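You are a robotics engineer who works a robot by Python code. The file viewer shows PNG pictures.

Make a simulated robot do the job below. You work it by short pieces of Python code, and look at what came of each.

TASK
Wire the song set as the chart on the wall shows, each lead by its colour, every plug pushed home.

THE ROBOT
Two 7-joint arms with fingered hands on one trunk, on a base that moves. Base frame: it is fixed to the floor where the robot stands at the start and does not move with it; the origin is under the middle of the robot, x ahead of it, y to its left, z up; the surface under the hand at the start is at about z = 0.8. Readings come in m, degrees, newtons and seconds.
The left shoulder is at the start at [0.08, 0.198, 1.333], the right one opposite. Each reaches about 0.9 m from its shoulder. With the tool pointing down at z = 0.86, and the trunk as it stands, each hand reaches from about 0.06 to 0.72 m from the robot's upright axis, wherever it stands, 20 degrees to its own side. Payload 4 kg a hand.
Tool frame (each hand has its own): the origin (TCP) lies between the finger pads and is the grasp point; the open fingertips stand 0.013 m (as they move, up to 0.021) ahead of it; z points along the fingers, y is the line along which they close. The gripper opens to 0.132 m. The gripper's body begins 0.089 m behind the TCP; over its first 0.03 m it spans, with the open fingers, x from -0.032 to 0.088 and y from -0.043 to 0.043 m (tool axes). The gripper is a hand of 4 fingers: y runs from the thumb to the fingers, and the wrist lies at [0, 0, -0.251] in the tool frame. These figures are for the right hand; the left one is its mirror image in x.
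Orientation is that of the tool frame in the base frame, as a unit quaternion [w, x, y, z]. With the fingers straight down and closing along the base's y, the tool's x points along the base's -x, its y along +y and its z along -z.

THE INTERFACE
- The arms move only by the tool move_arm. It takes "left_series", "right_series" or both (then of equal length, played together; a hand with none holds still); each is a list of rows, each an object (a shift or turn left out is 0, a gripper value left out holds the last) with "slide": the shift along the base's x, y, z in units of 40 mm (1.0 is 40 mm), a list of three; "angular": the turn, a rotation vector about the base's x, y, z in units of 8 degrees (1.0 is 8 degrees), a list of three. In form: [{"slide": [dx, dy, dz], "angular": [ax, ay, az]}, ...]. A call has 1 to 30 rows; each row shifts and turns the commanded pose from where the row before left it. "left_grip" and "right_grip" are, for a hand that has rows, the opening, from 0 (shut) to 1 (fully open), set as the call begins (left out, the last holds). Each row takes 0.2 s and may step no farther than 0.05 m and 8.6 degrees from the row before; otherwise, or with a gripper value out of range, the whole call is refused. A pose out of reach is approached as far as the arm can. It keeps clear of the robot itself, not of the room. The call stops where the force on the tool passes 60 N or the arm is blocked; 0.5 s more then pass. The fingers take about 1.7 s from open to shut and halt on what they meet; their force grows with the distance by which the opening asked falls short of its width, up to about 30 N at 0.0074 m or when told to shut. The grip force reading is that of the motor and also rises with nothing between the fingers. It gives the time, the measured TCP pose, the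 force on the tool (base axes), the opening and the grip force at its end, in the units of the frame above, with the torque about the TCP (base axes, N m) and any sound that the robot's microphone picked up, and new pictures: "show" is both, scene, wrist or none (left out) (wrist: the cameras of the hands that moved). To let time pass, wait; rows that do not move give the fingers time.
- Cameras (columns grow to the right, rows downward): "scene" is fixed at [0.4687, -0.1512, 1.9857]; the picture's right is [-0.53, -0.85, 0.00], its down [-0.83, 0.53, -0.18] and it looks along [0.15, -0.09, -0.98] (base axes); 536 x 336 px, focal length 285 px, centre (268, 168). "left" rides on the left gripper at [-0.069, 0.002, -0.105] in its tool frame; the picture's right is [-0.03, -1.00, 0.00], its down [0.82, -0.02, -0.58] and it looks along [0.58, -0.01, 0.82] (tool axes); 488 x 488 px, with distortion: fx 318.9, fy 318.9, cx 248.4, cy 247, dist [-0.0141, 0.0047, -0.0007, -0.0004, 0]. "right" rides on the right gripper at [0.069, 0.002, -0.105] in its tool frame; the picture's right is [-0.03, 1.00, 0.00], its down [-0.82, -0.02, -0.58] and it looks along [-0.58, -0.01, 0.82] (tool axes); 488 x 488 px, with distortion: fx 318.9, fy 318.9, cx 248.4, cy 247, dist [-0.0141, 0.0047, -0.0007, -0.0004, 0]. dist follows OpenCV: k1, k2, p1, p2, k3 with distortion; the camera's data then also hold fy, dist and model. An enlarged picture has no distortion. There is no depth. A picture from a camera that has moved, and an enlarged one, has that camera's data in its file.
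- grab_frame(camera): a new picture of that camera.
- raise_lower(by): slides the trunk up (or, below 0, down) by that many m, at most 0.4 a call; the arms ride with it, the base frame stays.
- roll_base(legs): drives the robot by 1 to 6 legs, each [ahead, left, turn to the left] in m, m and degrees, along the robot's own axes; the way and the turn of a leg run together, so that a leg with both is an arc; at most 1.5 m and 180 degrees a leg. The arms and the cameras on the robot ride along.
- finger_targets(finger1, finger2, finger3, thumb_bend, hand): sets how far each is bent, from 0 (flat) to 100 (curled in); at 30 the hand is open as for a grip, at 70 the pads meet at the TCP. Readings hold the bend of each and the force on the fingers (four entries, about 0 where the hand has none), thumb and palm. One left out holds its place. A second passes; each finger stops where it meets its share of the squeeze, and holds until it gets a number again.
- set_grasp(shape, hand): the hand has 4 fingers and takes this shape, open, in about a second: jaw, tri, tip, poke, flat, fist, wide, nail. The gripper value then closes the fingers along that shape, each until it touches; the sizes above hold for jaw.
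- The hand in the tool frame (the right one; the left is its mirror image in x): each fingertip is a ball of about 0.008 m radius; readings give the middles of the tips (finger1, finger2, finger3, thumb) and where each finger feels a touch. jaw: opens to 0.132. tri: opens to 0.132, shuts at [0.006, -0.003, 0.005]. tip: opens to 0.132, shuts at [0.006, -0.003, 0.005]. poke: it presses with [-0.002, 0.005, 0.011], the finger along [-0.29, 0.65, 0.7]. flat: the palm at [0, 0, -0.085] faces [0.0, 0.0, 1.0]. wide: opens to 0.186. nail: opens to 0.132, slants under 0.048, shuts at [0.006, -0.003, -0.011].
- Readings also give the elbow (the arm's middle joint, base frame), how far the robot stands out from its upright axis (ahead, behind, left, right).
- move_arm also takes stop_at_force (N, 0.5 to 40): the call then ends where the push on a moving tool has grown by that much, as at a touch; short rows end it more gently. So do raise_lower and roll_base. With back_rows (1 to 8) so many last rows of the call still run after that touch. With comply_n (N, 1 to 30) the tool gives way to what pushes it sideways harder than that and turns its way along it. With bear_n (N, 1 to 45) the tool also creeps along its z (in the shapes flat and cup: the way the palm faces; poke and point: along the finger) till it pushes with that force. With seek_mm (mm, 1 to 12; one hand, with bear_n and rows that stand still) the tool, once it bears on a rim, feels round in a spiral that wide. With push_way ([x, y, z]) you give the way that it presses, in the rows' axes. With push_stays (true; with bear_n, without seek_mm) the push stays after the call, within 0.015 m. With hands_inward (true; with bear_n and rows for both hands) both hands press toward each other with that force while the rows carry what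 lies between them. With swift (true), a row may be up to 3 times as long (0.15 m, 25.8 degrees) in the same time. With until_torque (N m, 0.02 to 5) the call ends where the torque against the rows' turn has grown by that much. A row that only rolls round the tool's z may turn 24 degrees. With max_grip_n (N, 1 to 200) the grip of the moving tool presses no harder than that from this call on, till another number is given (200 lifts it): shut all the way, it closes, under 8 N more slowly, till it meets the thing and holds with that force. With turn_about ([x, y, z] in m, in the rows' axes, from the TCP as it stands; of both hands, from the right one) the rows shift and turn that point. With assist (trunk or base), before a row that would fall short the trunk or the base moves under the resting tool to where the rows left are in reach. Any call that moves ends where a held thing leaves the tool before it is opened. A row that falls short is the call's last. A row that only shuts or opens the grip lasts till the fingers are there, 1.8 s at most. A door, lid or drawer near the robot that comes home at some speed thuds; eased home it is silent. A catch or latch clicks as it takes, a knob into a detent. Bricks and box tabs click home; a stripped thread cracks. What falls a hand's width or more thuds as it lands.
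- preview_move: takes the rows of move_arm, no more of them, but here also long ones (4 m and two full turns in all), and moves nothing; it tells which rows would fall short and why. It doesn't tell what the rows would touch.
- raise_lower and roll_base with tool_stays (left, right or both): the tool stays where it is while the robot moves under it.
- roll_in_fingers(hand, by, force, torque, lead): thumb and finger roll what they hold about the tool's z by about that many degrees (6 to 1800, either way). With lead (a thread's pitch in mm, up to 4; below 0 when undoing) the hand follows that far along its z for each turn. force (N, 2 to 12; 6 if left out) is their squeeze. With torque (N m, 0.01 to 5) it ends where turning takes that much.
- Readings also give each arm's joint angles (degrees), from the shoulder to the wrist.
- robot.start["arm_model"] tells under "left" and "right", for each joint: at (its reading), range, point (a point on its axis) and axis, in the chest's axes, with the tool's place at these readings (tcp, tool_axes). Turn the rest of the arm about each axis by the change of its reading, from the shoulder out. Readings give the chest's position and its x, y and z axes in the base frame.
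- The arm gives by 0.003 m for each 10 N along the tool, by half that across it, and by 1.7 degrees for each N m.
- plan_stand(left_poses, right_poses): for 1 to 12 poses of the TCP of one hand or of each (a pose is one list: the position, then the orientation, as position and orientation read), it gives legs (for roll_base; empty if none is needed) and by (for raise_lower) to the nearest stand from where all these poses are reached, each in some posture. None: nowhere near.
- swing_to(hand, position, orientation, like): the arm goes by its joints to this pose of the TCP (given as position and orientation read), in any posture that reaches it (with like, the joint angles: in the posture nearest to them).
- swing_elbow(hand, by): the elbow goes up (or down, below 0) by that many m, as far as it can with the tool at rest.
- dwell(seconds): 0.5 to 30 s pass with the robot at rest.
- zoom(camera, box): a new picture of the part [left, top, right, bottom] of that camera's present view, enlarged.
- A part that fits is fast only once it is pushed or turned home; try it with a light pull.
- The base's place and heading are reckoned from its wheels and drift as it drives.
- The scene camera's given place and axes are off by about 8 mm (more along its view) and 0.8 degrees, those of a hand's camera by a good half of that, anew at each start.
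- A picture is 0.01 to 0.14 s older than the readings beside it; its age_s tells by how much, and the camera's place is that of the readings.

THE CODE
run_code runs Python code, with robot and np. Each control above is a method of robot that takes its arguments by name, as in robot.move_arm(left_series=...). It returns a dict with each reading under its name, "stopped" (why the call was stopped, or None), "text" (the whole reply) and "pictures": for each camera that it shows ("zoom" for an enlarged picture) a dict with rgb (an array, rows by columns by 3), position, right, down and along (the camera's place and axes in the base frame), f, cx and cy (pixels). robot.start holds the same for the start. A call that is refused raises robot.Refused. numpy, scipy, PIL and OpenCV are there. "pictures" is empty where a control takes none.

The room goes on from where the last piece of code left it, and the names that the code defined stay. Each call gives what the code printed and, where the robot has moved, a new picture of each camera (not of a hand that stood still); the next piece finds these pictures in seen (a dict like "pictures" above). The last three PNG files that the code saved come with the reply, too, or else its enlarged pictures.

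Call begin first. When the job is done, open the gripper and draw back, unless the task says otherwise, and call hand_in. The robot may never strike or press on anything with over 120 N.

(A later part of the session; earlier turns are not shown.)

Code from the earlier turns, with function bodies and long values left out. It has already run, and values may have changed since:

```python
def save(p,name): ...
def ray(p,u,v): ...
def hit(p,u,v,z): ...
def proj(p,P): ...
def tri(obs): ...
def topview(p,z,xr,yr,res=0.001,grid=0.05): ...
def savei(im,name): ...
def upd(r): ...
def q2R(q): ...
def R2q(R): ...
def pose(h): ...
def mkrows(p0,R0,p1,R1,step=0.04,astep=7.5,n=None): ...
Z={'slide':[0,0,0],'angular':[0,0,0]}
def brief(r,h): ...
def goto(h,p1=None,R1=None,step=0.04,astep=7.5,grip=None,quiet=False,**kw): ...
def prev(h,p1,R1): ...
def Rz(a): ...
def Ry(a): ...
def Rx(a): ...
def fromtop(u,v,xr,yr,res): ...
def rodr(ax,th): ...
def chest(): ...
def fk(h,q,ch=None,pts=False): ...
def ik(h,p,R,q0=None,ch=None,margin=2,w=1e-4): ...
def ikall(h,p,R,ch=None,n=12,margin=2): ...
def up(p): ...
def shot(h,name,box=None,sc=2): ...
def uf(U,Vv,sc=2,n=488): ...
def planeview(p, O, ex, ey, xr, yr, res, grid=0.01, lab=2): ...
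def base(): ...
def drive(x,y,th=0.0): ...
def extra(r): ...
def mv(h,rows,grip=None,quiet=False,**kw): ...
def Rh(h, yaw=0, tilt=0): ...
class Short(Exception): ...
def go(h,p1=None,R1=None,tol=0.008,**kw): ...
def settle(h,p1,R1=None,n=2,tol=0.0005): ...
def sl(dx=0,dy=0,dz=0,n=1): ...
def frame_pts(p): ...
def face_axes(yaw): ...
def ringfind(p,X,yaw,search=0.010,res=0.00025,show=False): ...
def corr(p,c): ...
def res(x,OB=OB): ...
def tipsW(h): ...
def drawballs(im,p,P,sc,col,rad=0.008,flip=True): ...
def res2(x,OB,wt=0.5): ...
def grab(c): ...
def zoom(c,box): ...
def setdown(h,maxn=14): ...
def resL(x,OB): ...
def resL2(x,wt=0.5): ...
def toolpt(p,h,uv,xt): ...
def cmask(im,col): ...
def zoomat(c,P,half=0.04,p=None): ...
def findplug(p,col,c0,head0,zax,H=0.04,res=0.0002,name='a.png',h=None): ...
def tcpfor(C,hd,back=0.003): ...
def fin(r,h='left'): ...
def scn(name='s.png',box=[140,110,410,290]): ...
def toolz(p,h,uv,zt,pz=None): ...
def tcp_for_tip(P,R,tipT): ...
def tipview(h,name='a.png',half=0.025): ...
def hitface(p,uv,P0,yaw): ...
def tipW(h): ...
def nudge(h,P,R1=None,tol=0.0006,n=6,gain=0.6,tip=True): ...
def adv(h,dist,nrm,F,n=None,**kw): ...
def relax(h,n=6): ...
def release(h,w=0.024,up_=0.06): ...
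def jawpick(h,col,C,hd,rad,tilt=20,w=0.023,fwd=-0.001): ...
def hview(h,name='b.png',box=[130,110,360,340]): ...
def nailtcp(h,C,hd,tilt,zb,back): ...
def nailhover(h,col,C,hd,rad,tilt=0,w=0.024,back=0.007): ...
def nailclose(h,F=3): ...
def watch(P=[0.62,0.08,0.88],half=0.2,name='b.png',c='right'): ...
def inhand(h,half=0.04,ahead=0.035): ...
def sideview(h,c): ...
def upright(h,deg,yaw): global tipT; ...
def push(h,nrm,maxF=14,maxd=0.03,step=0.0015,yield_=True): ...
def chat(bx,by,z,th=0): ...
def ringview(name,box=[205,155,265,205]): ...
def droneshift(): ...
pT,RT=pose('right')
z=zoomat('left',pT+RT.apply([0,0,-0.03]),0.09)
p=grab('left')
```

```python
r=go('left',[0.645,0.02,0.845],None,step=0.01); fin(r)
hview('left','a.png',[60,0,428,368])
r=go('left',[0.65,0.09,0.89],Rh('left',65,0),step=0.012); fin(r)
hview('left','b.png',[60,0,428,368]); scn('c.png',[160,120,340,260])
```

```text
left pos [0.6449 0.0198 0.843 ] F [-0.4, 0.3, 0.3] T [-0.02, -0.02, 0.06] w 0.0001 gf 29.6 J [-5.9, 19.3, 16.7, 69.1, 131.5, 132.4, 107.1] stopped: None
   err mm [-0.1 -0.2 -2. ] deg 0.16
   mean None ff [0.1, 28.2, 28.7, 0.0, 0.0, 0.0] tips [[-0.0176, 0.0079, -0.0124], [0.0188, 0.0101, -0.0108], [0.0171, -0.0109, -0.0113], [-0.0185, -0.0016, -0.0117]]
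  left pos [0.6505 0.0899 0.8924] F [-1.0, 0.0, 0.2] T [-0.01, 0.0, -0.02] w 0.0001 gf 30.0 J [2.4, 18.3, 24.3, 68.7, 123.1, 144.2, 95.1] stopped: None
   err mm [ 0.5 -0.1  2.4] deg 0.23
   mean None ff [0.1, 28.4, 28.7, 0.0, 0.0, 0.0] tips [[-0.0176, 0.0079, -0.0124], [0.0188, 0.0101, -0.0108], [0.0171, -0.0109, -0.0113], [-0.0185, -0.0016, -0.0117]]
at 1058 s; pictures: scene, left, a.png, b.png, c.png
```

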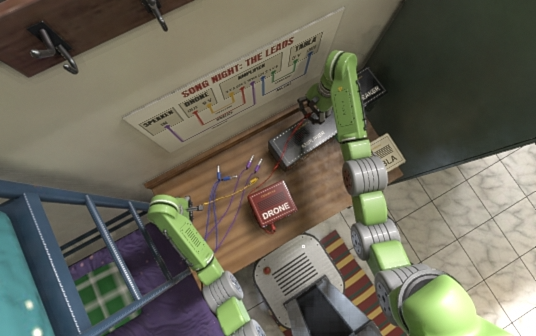

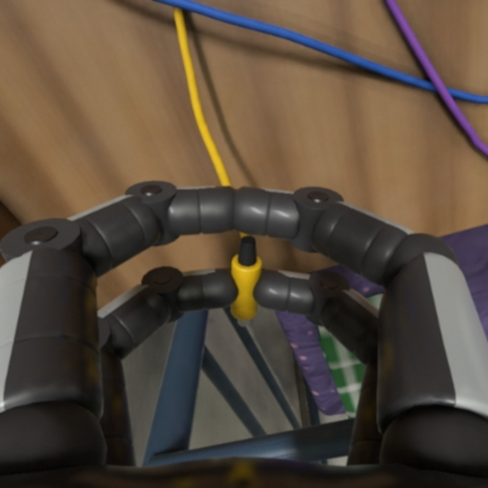

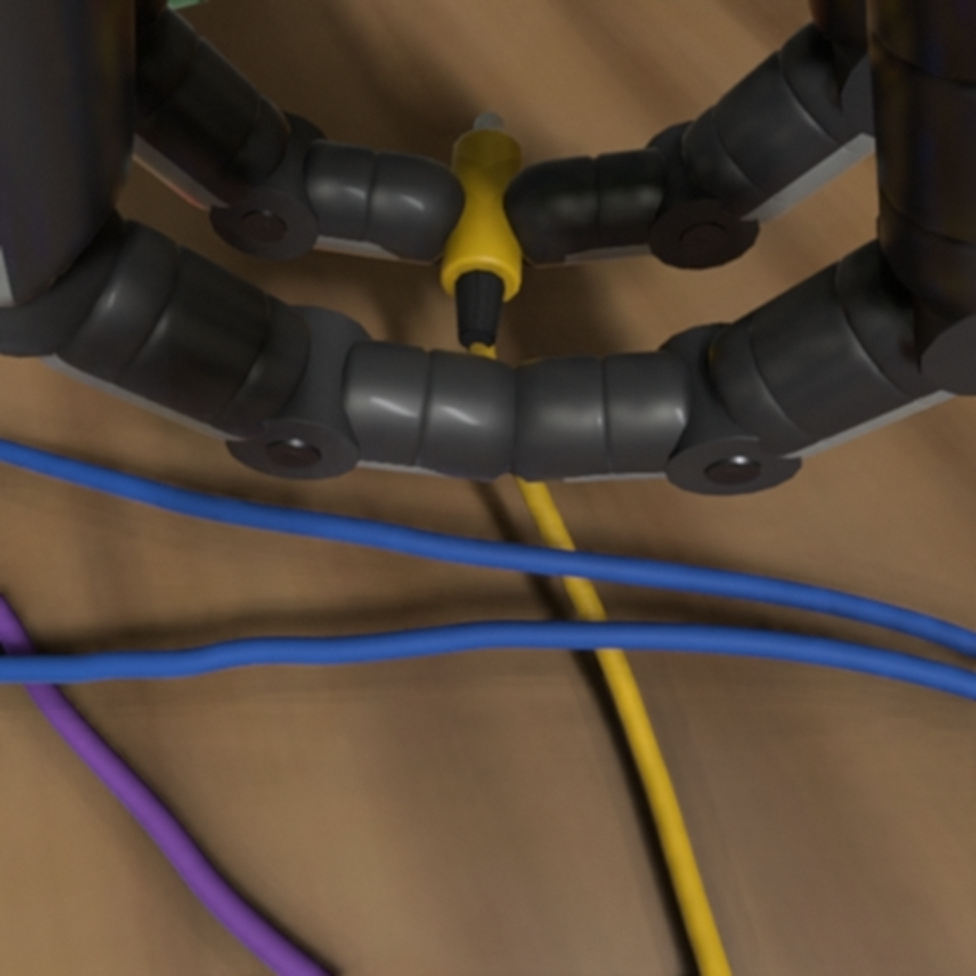

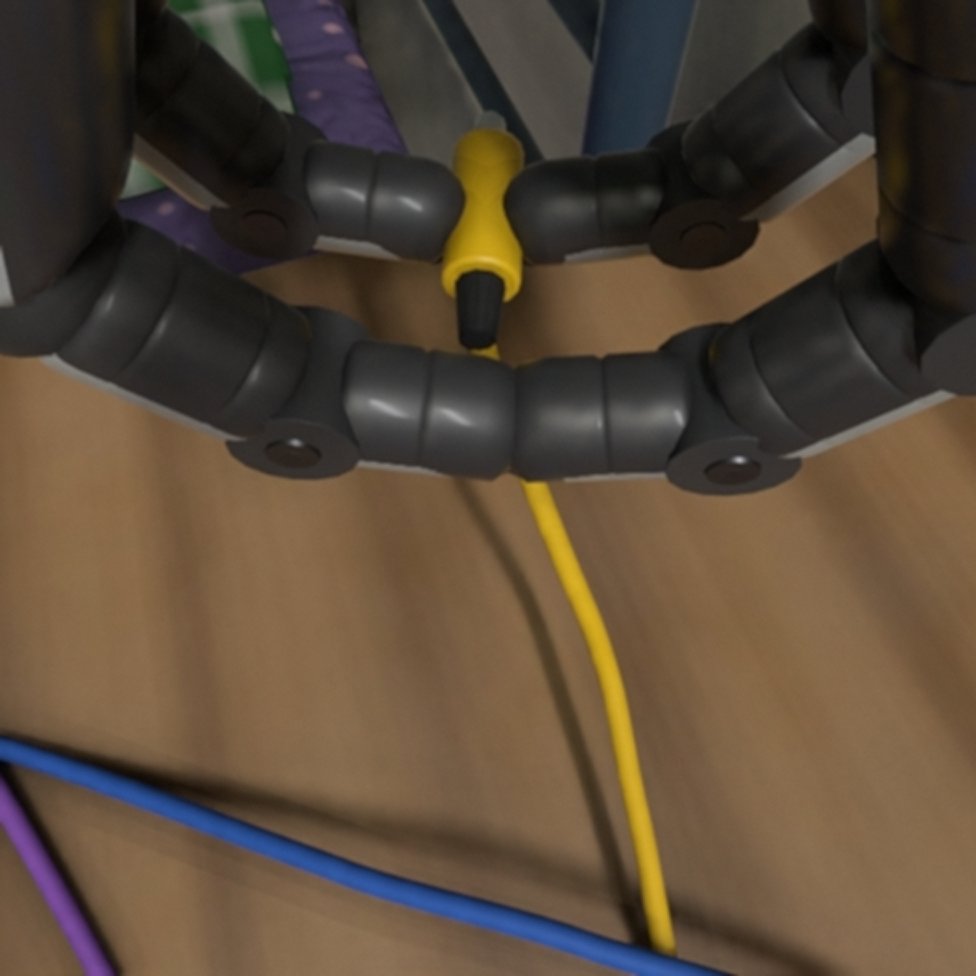

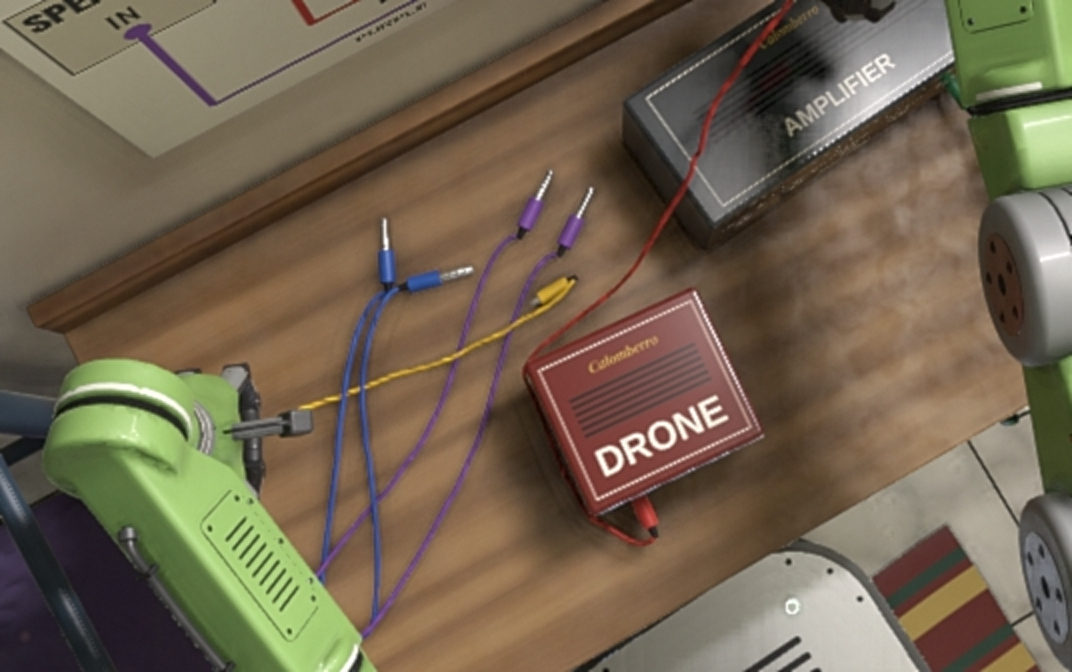

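```python
r=go('left',[0.65,0.125,0.96],None,step=0.012); scn('a.png',[160,140,280,240])
r=go('left',[0.65,0.135,1.04],None,step=0.012); scn('b.png',[160,140,280,240]); fin(r)
shot('left','c.png')
```

```text
left pos [0.6491 0.1254 0.9596] F [0.3, 0.0, -1.2] T [-0.02, 0.01, 0.01] w 0.0001 gf 30.2 J [6.5, 15.2, 40.7, 60.9, 111.3, 158.2, 79.2] stopped: None
   err mm [-0.9  0.4 -0.4] deg 0.23
  left pos [0.6505 0.1357 1.0395] F [0.4, 0.2, 0.2] T [-0.02, -0.01, -0.02] w 0.0001 gf 30.3 J [7.7, 12.6, 65.2, 40.9, 104.8, 165.2, 71.6] stopped: None
   err mm [ 0.5  0.7 -0.5] deg 0.2
   mean None ff [0.1, 28.6, 28.7, 0.0, 0.0, 0.1] tips [[-0.0176, 0.0079, -0.0124], [0.0188, 0.0101, -0.0108], [0.0171, -0.0109, -0.0113], [-0.019, -0.0007, -0.0116]]
at 1068 s; pictures: scene, left, a.png, b.png, c.png
```

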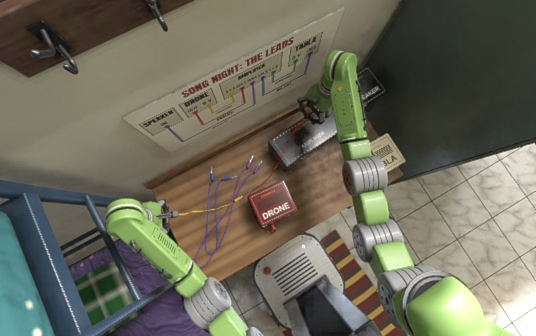

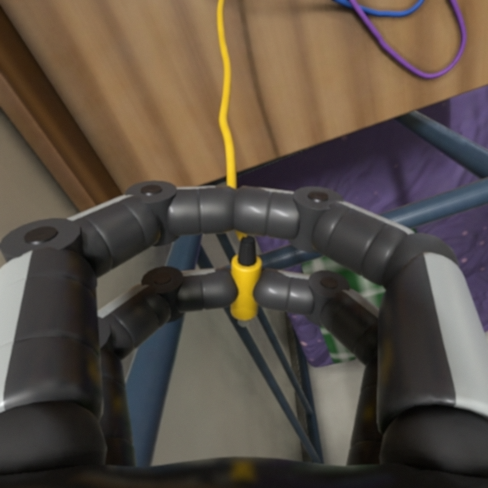

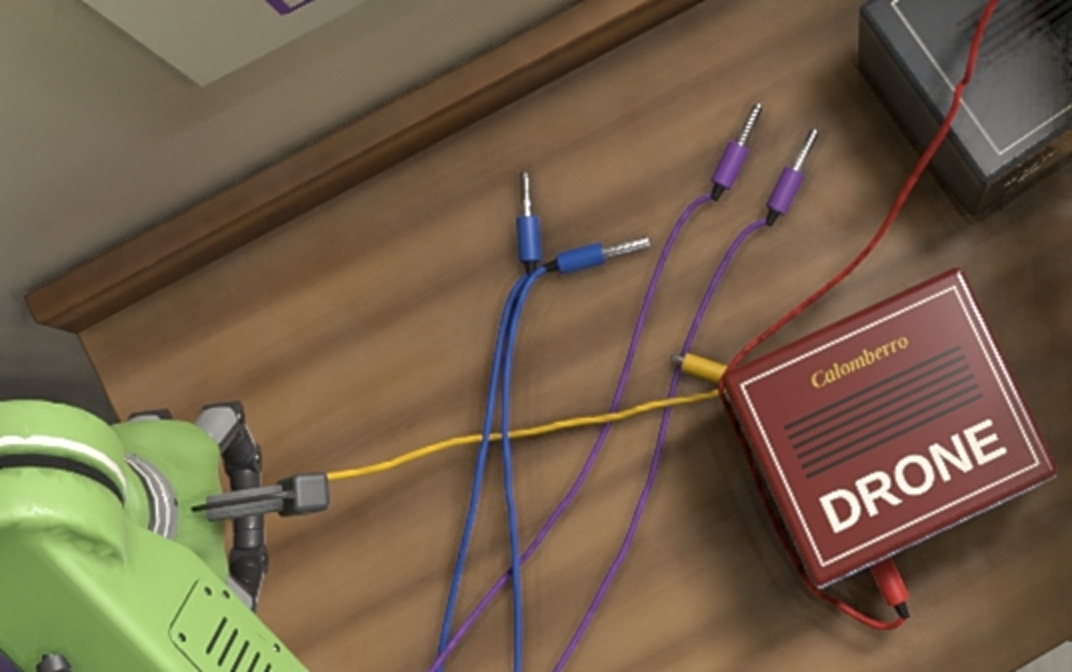

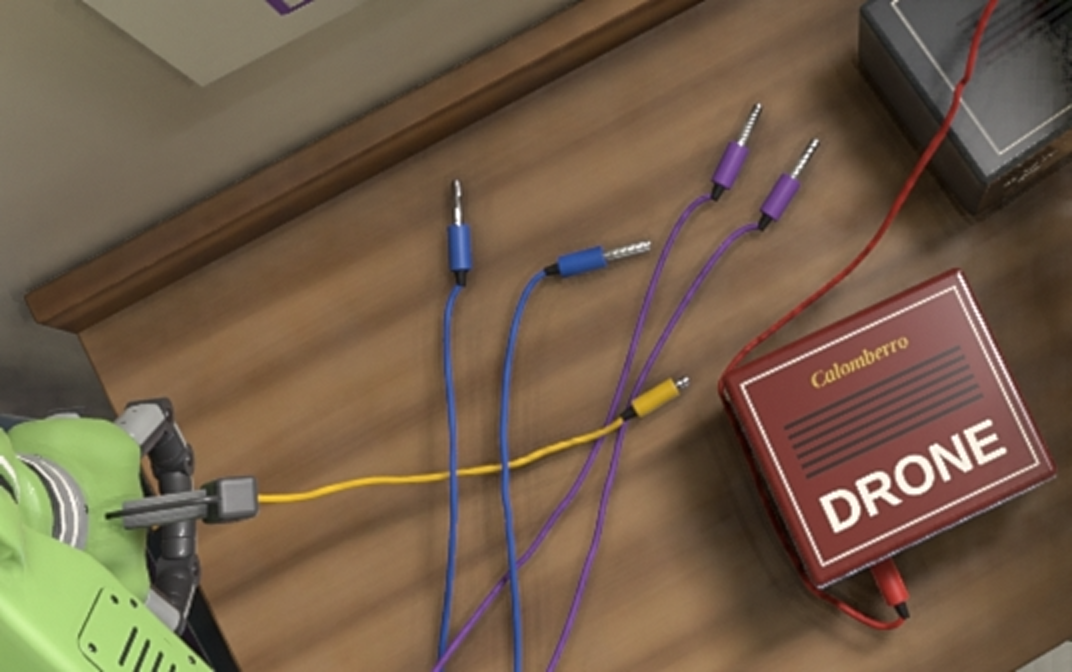

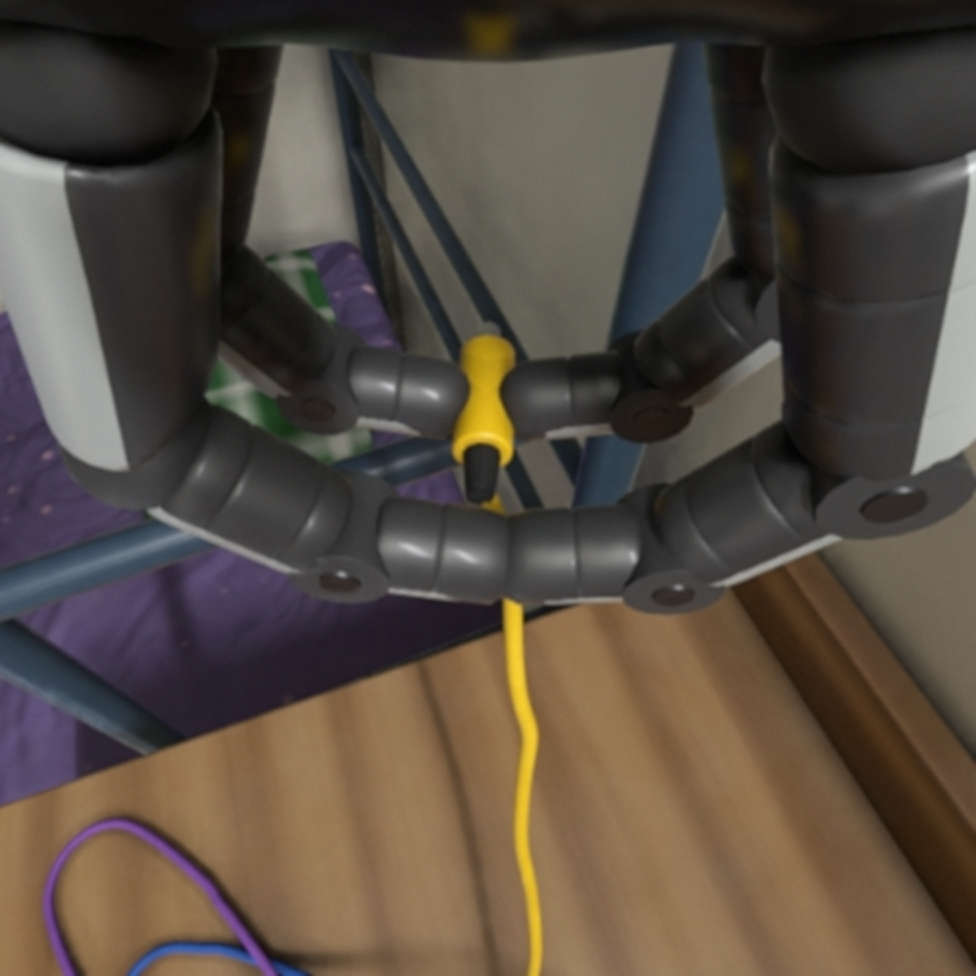

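```python
r=go('left',[0.65,0.13,1.11],Rh('left',35,20),step=0.012,tol=0.015); scn('a.png',[160,140,280,240])
r=go('left',[0.65,0.12,1.17],Rh('left',15,35),step=0.012,tol=0.015); scn('b.png',[160,140,280,240]); fin(r)
watch([0.65,0.03,0.88],0.2,'c.png','right')
```

```text
left pos [0.6496 0.1303 1.1117] F [-0.3, -0.5, 0.0] T [-0.03, 0.01, 0.01] w 0.0001 gf 29.9 J [1.3, -1.2, 78.4, 54.5, 104.2, 152.1, 53.4] stopped: None
   err mm [-0.4  0.3  1.7] deg 0.39
  left pos [0.6498 0.1192 1.1702] F [0.3, -0.1, -0.8] T [-0.04, 0.01, 0.03] w 0.0001 gf 29.9 J [2.0, -9.3, 78.2, 75.1, 118.1, 140.6, 43.8] stopped: None
   err mm [-0.2 -0.8  0.2] deg 0.39
   mean None ff [0.0, 28.5, 28.6, 0.0, 0.0, 0.0] tips [[-0.0176, 0.0079, -0.0124], [0.0188, 0.0101, -0.0108], [0.0171, -0.0109, -0.0113], [-0.019, -0.0007, -0.0116]]
at 1077 s; pictures: scene, left, a.png, b.png, c.png
```

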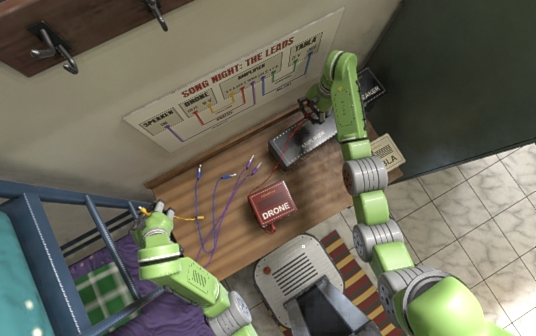

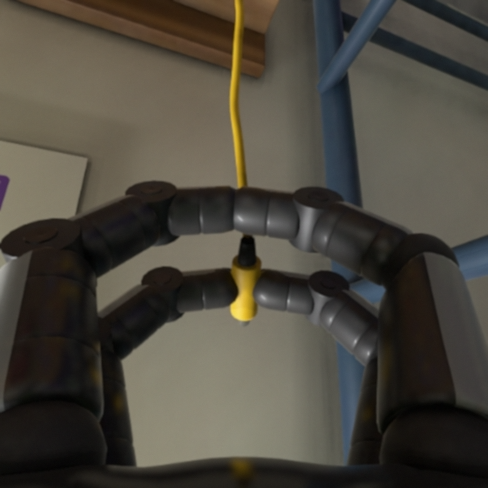

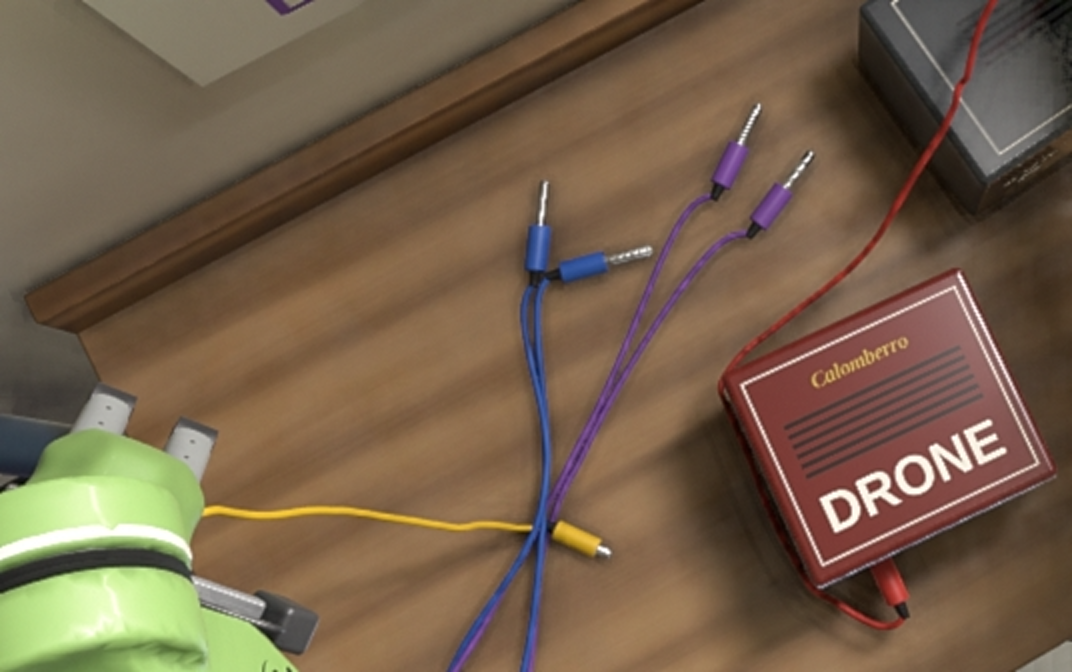

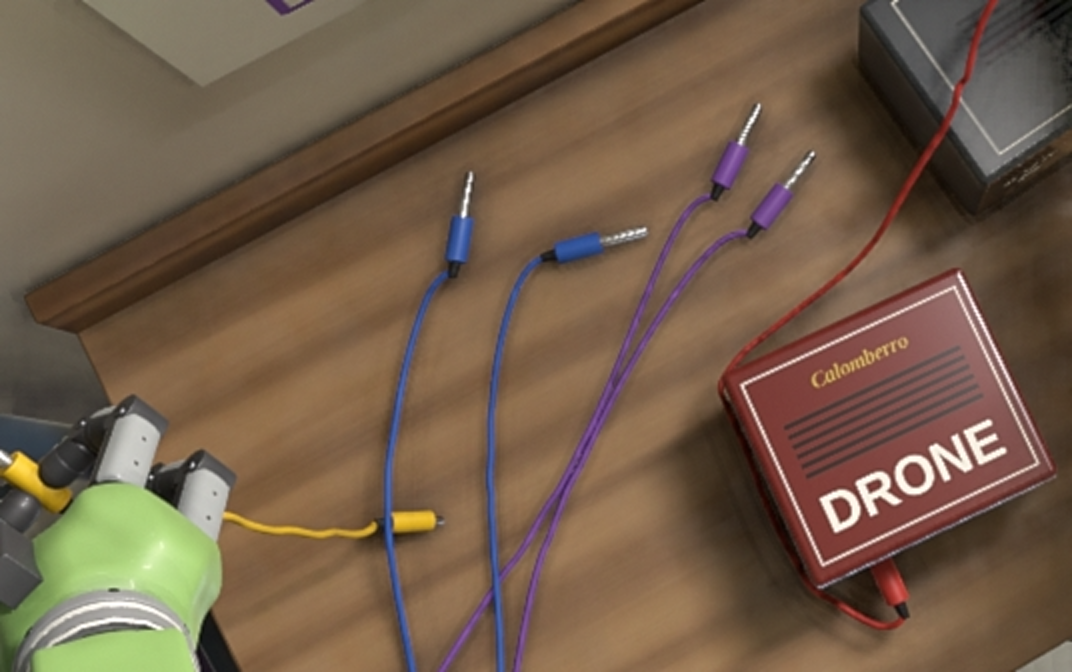

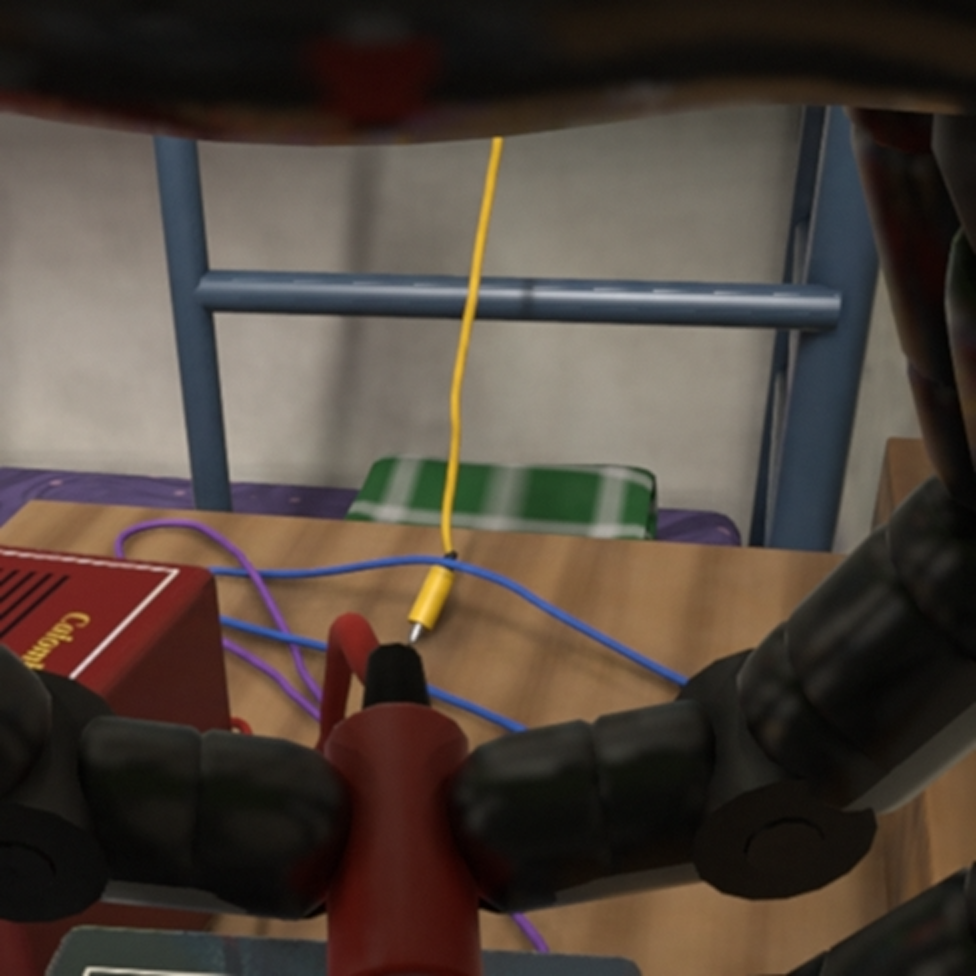

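```python
r=go('left',[0.65,0.12,1.215],Rh('left',10,38),step=0.012,tol=0.015); mv('left',[Z]*3,quiet=True); scn('b.png',[160,140,280,240]); fin(r)
watch([0.65,0.06,0.88],0.15,'c.png','right')
```

```text
left pos [0.6506 0.1198 1.2132] F [-0.9, -0.3, -0.1] T [-0.02, -0.02, 0.02] w 0.0001 gf 30.0 J [3.8, -7.2, 83.9, 72.0, 118.5, 144.3, 35.9] stopped: None
   err mm [ 0.6 -0.2 -1.8] deg 0.62
   mean None ff [0.0, 28.5, 28.7, 0.1, 0.0, 0.0] tips [[-0.0176, 0.0079, -0.0124], [0.0188, 0.0101, -0.0108], [0.0171, -0.0109, -0.0113], [-0.019, -0.0007, -0.0116]]
at 1085 s; pictures: scene, left, b.png, c.png
```

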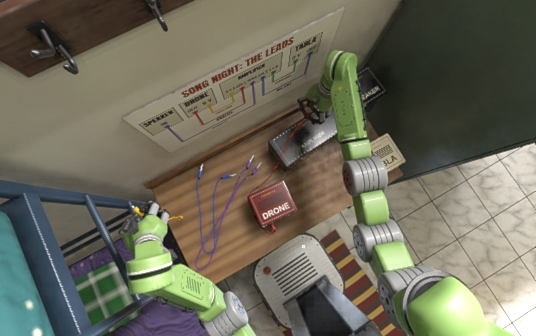

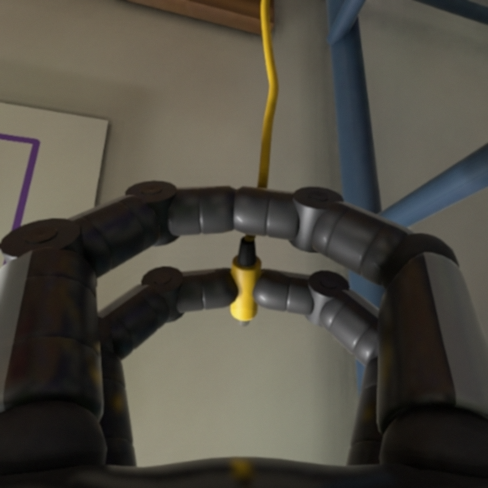

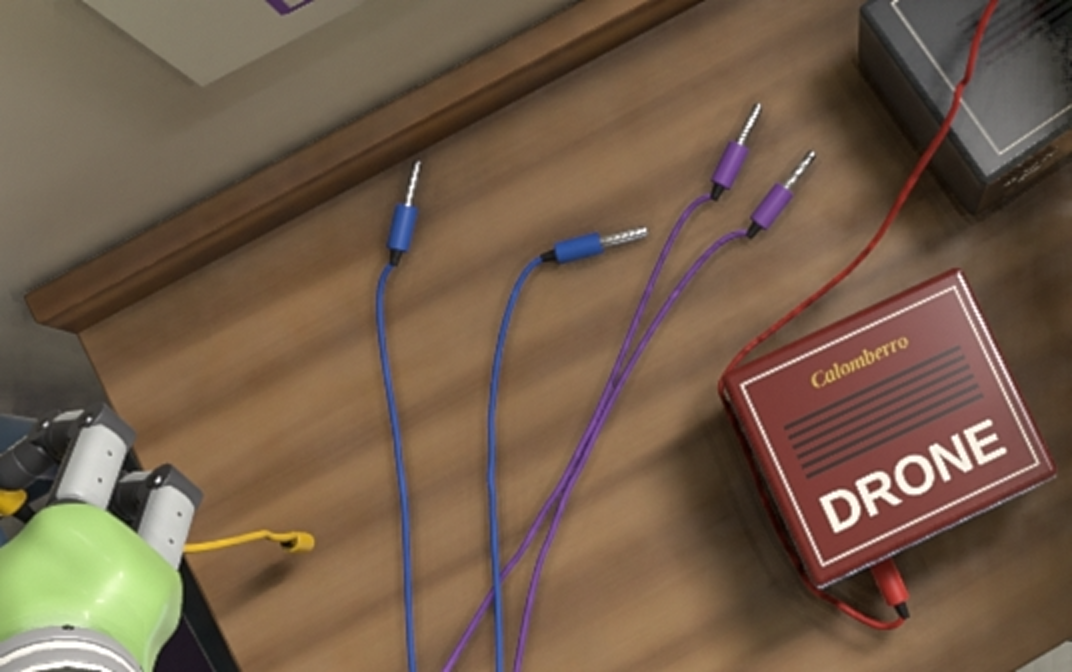

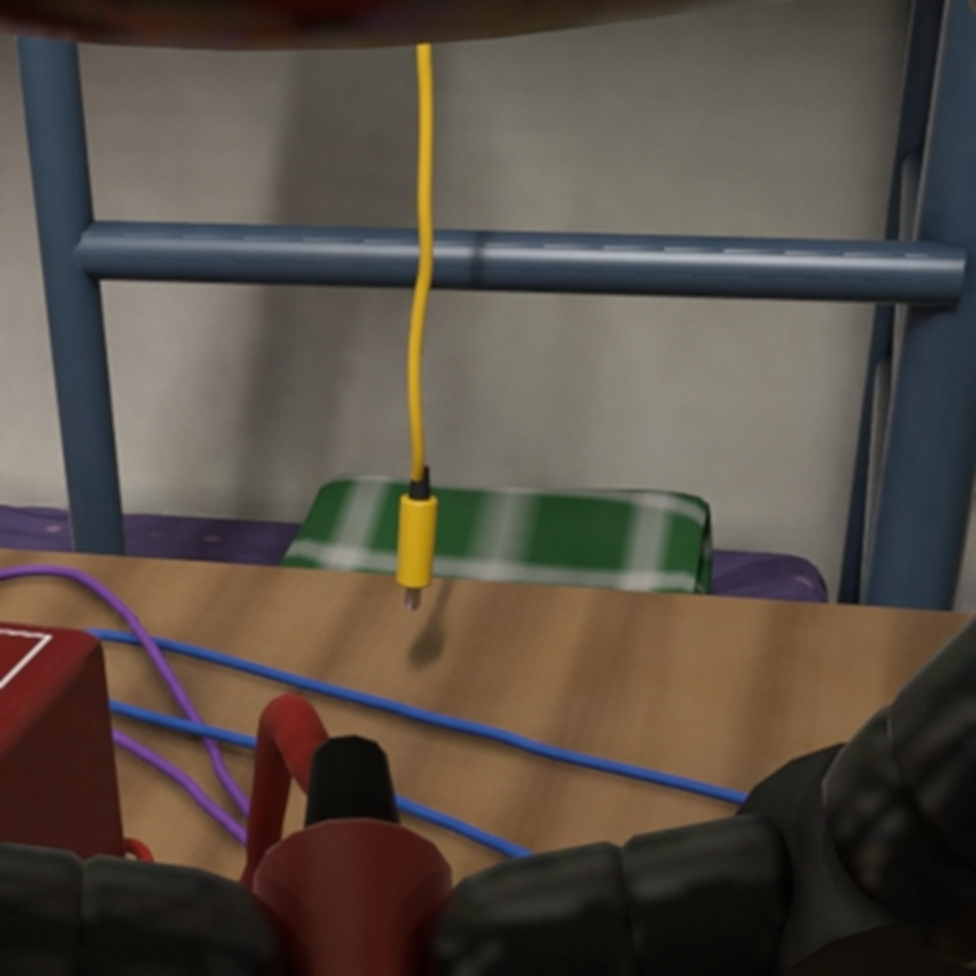

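```python
go('right',[0.56,-0.50,0.99],Rh('right',100,5),step=0.02,tol=0.015)
go('right',[0.525,-0.49,0.90],Rh('right',105,0),step=0.015,tol=0.015)
scn('a.png',[220,110,400,245])
print(prev('right',[0.515,-0.46,0.805],Rh('right',120,0)))
print(prev('right',[0.50,-0.42,0.80],Rh('right',-60,0)))
```

```text
right pos [ 0.5616 -0.5002  0.9914] F [0.7, 0.4, -0.2] T [0.02, 0.0, 0.06] w 0.0012 gf 29.6 J [26.1, -7.8, 84.9, 32.6, 125.3, 146.9, -93.6] stopped: None
   err mm [ 1.6 -0.2  1.4] deg 0.23
  right pos [ 0.5237 -0.4894  0.899 ] F [0.7, 1.1, 0.1] T [-0.02, -0.04, 0.01] w 0.0011 gf 30.2 J [24.2, -22.0, 75.5, 50.0, 133.2, 129.6, -85.9] stopped: None
   err mm [-1.3  0.6 -1. ] deg 0.42
every row is in reach
right fingertips at the last pose, as now bent (base frame): [[0.521, -0.478, 0.818], [0.497, -0.45, 0.816], [0.517, -0.438, 0.816], [0.53, -0.474, 0.818]]
{'stopped': None, 'text': 'every row is in reach\nright fingertips at the last pose, as now bent (base frame): [[0.521, -0.478, 0.818], [0.497, -0.45, 0.816], [0.517, -0.438, 0.816], [0.53, -0.474, 0.818]]', 'every row is in reach': '', 'right fingertips at the last pose, as now bent (base frame)': [[0.521, -0.478, 0.818], [0.497, -0.45, 0.816], [0.517, -0.438, 0.816], [0.53, -0.474, 0.818]], 'pictures': {}}
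every row is in reach
right fingertips at the last pose, as now bent (base frame): [[0.495, -0.402, 0.812], [0.519, -0.43, 0.811], [0.499, -0.441, 0.81], [0.486, -0.406, 0.812]]
{'stopped': None, 'text': 'every row is in reach\nright fingertips at the last pose, as now bent (base frame): [[0.495, -0.402, 0.812], [0.519, -0.43, 0.811], [0.499, -0.441, 0.81], [0.486, -0.406, 0.812]]', 'every row is in reach': '', 'right fingertips at the last pose, as now bent (base frame)': [[0.495, -0.402, 0.812], [0.519, -0.43, 0.811], [0.499, -0.441, 0.81], [0.486, -0.406, 0.812]], 'pictures': {}}
at 1094 s; pictures: scene, right, a.png
```

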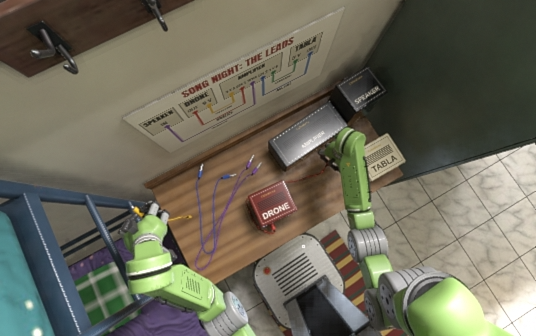

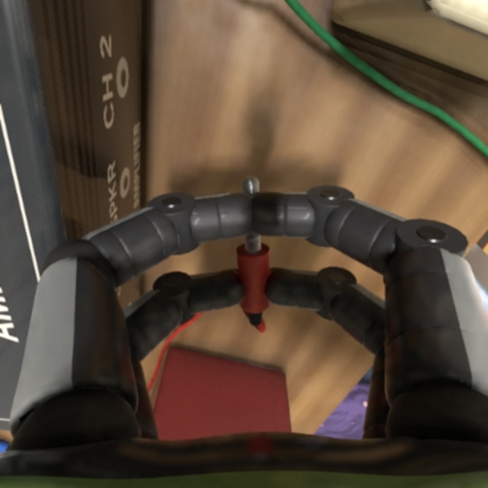

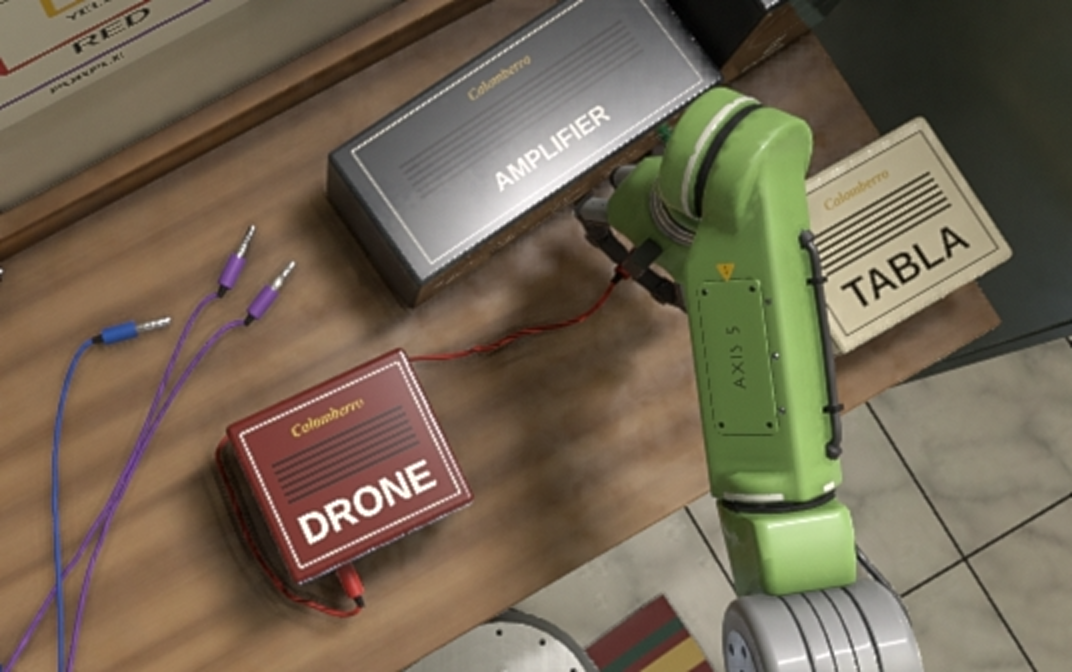

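```python
def laydown(h,w=0.024):
    r=mv(h,sl(dz=-0.04,n=12),stop_at_force=2.5,quiet=True); print(r[h+'_position'],r['stopped'])
    r=mv(h,sl(dz=0.001)+[Z],quiet=True)
    r=mv(h,[Z]*6,grip=w/0.132,quiet=True)
    r=mv(h,sl(dz=0.05,n=5),quiet=True)
go('right',[0.515,-0.465,0.83],Rh('right',120,0),step=0.015,tol=0.015)
laydown('right')
hview('right','c.png')
go('right',[0.50,-0.44,0.93],None,tol=0.02,quiet=True)
go('right',[0.50,-0.44,0.93],Rh('right',30,0),tol=0.02,quiet=True)
go('right',[0.50,-0.43,0.93],Rh('right',-55,0),tol=0.02)
p=grab('right'); savei(topview(p,0.806,(0.42,0.62),(-0.56,-0.34),0.00025,0.02),'a.png')
```

```text
right pos [ 0.5166 -0.4652  0.8298] F [0.3, 0.3, -0.1] T [-0.02, 0.0, -0.02] w 0.0011 gf 29.6 J [21.5, -23.0, 66.7, 52.2, 140.0, 118.5, -91.0] stopped: None
   err mm [ 1.6 -0.2 -0.2] deg 0.44
   !! stopped in row 10 (right hand): the force on the tool changed by as much as was asked; the commanded pose now lies on the row's line, as far along as the tool got
[0.516, -0.4642, 0.8023] stopped in row 10 (right hand): the force on the tool changed by as much as was asked; the commanded pose now lies on the row's line, as far along as the tool got
  right pos [ 0.4993 -0.4303  0.9287] F [-0.5, 0.8, 0.4] T [0.0, -0.01, 0.01] w 0.0245 gf 0.1 J [17.1, -19.1, 53.6, 83.8, 104.7, 165.0, 52.8] stopped: None
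   err mm [-0.7 -0.3 -1.3] deg 0.18
at 1116 s; pictures: scene, right, c.png, a.png
```

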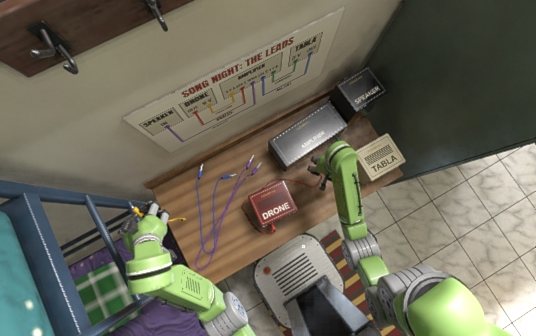

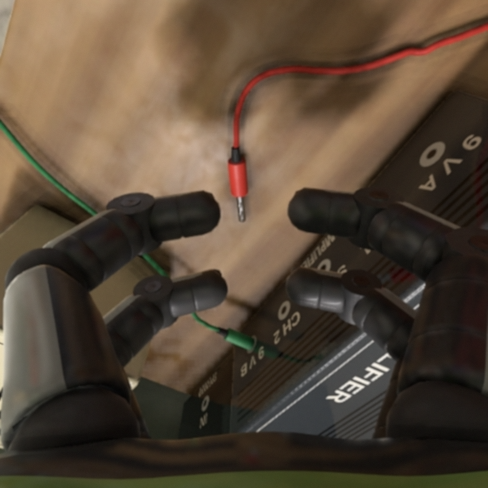

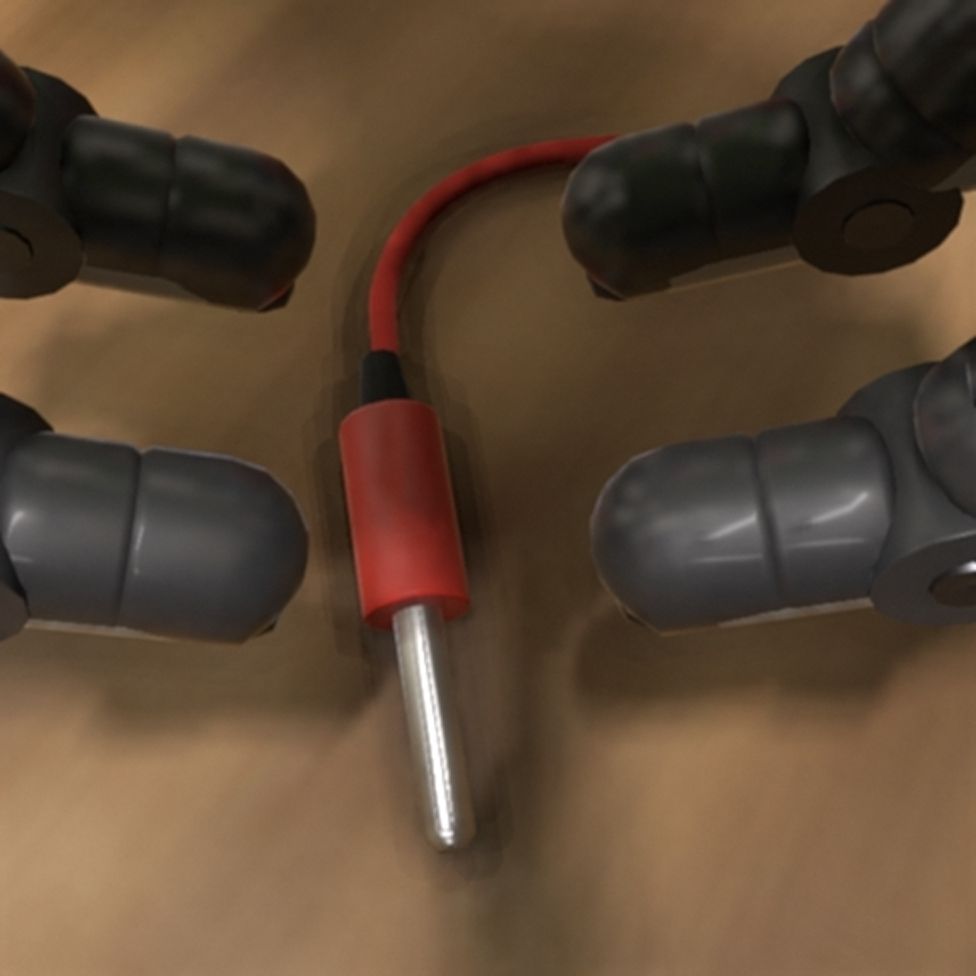

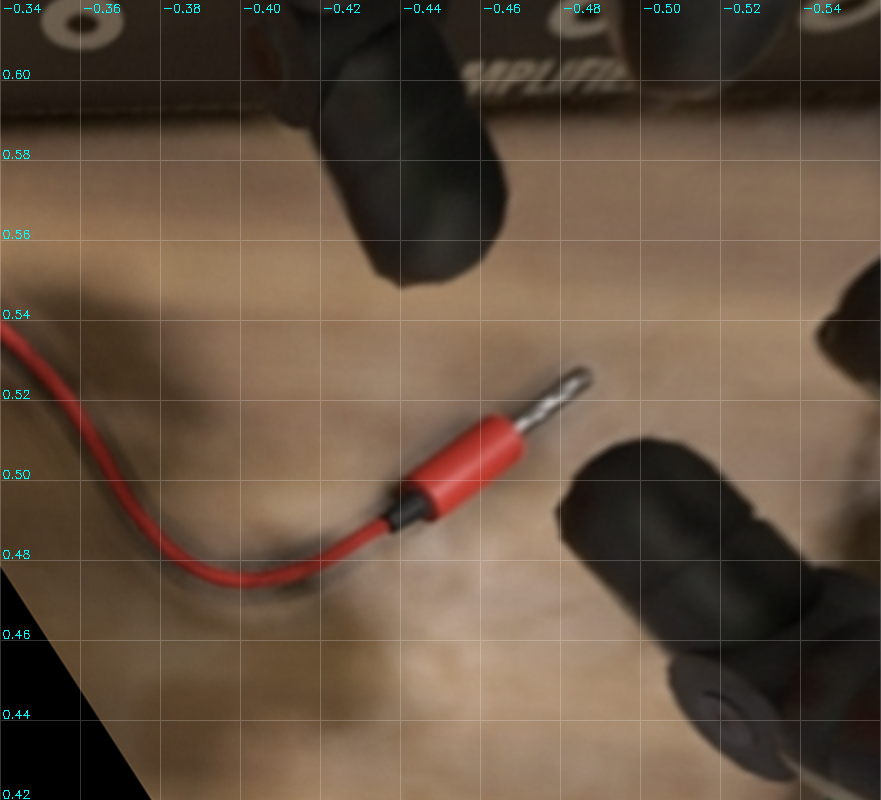

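```python
C,hd=nailhover('right','red',np.array([0.503,-0.456,0.808]),-53,0.0067,0,0.024,0.007)
nailclose('right',3)
z=inhand('right')
```

```text
plug centre [ 0.5062 -0.4589  0.8077] heading -53.0 len 29.2 width 13.2
  nudged [ 0.4908 -0.4384  0.814 ] err [-0.3  0.5 -0. ] ang 0.29 n 2 F [0.3, -0.1, -0.1]
   !! stopped in row 10 (right hand): the force on the tool changed by as much as was asked; the commanded pose now lies on the row's line, as far along as the tool got
  right pos [ 0.4908 -0.4396  0.797 ] F [-1.5, -0.9, 2.8] T [-0.04, 0.04, 0.0] w 0.0249 gf 0.0 J [19.0, -6.9, 16.8, 94.0, 133.1, 130.0, 77.1] stopped: None
   mean [-0.33, -0.42, 2.75] ff [0.0, 0.5, 2.0, 0.0, 1.2, 0.0] tips [[0.0178, 0.0202, -0.0109], [-0.0176, 0.0201, -0.0114], [-0.0181, -0.0205, -0.0108], [0.0187, -0.0201, -0.0109]]
   mean [-0.01, 0.06, 3.06] ff [1.4, 3.7, 4.1, 0.1, 0.6, 0.0] tips [[0.0183, 0.0058, -0.0105], [-0.0181, 0.013, -0.0111], [-0.0175, -0.0137, -0.01], [0.019, -0.0093, -0.0109]]
  right pos [ 0.4927 -0.4391  0.7944] F [1.5, 1.0, 3.8] T [-0.05, 0.06, -0.08] w 0.0022 gf 29.7 J [19.1, -6.8, 16.5, 93.7, 133.6, 129.5, 77.4] stopped: None
   mean [0.61, 0.32, 1.65] ff [0.0, 26.4, 26.4, 0.1, 0.0, 0.0] tips [[0.0178, 0.0034, -0.0127], [-0.0181, 0.0115, -0.0123], [-0.0182, -0.0116, -0.0136], [0.0188, -0.006, -0.0125]]
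  right pos [ 0.4924 -0.4392  0.8102] F [1.2, 0.4, 0.9] T [-0.05, 0.0, 0.01] w 0.002 gf 30.0 J [19.1, -7.6, 18.8, 94.8, 130.6, 133.9, 74.5] stopped: None
   mean [0.8, 0.45, 0.85] ff [0.1, 25.7, 25.7, 0.0, 0.0, 0.0] tips [[0.0178, 0.0034, -0.0127], [-0.0181, 0.0115, -0.0123], [-0.0182, -0.0116, -0.0136], [0.0188, -0.006, -0.0125]]
at 1145 s; pictures: scene, right, a.png, b.png
```

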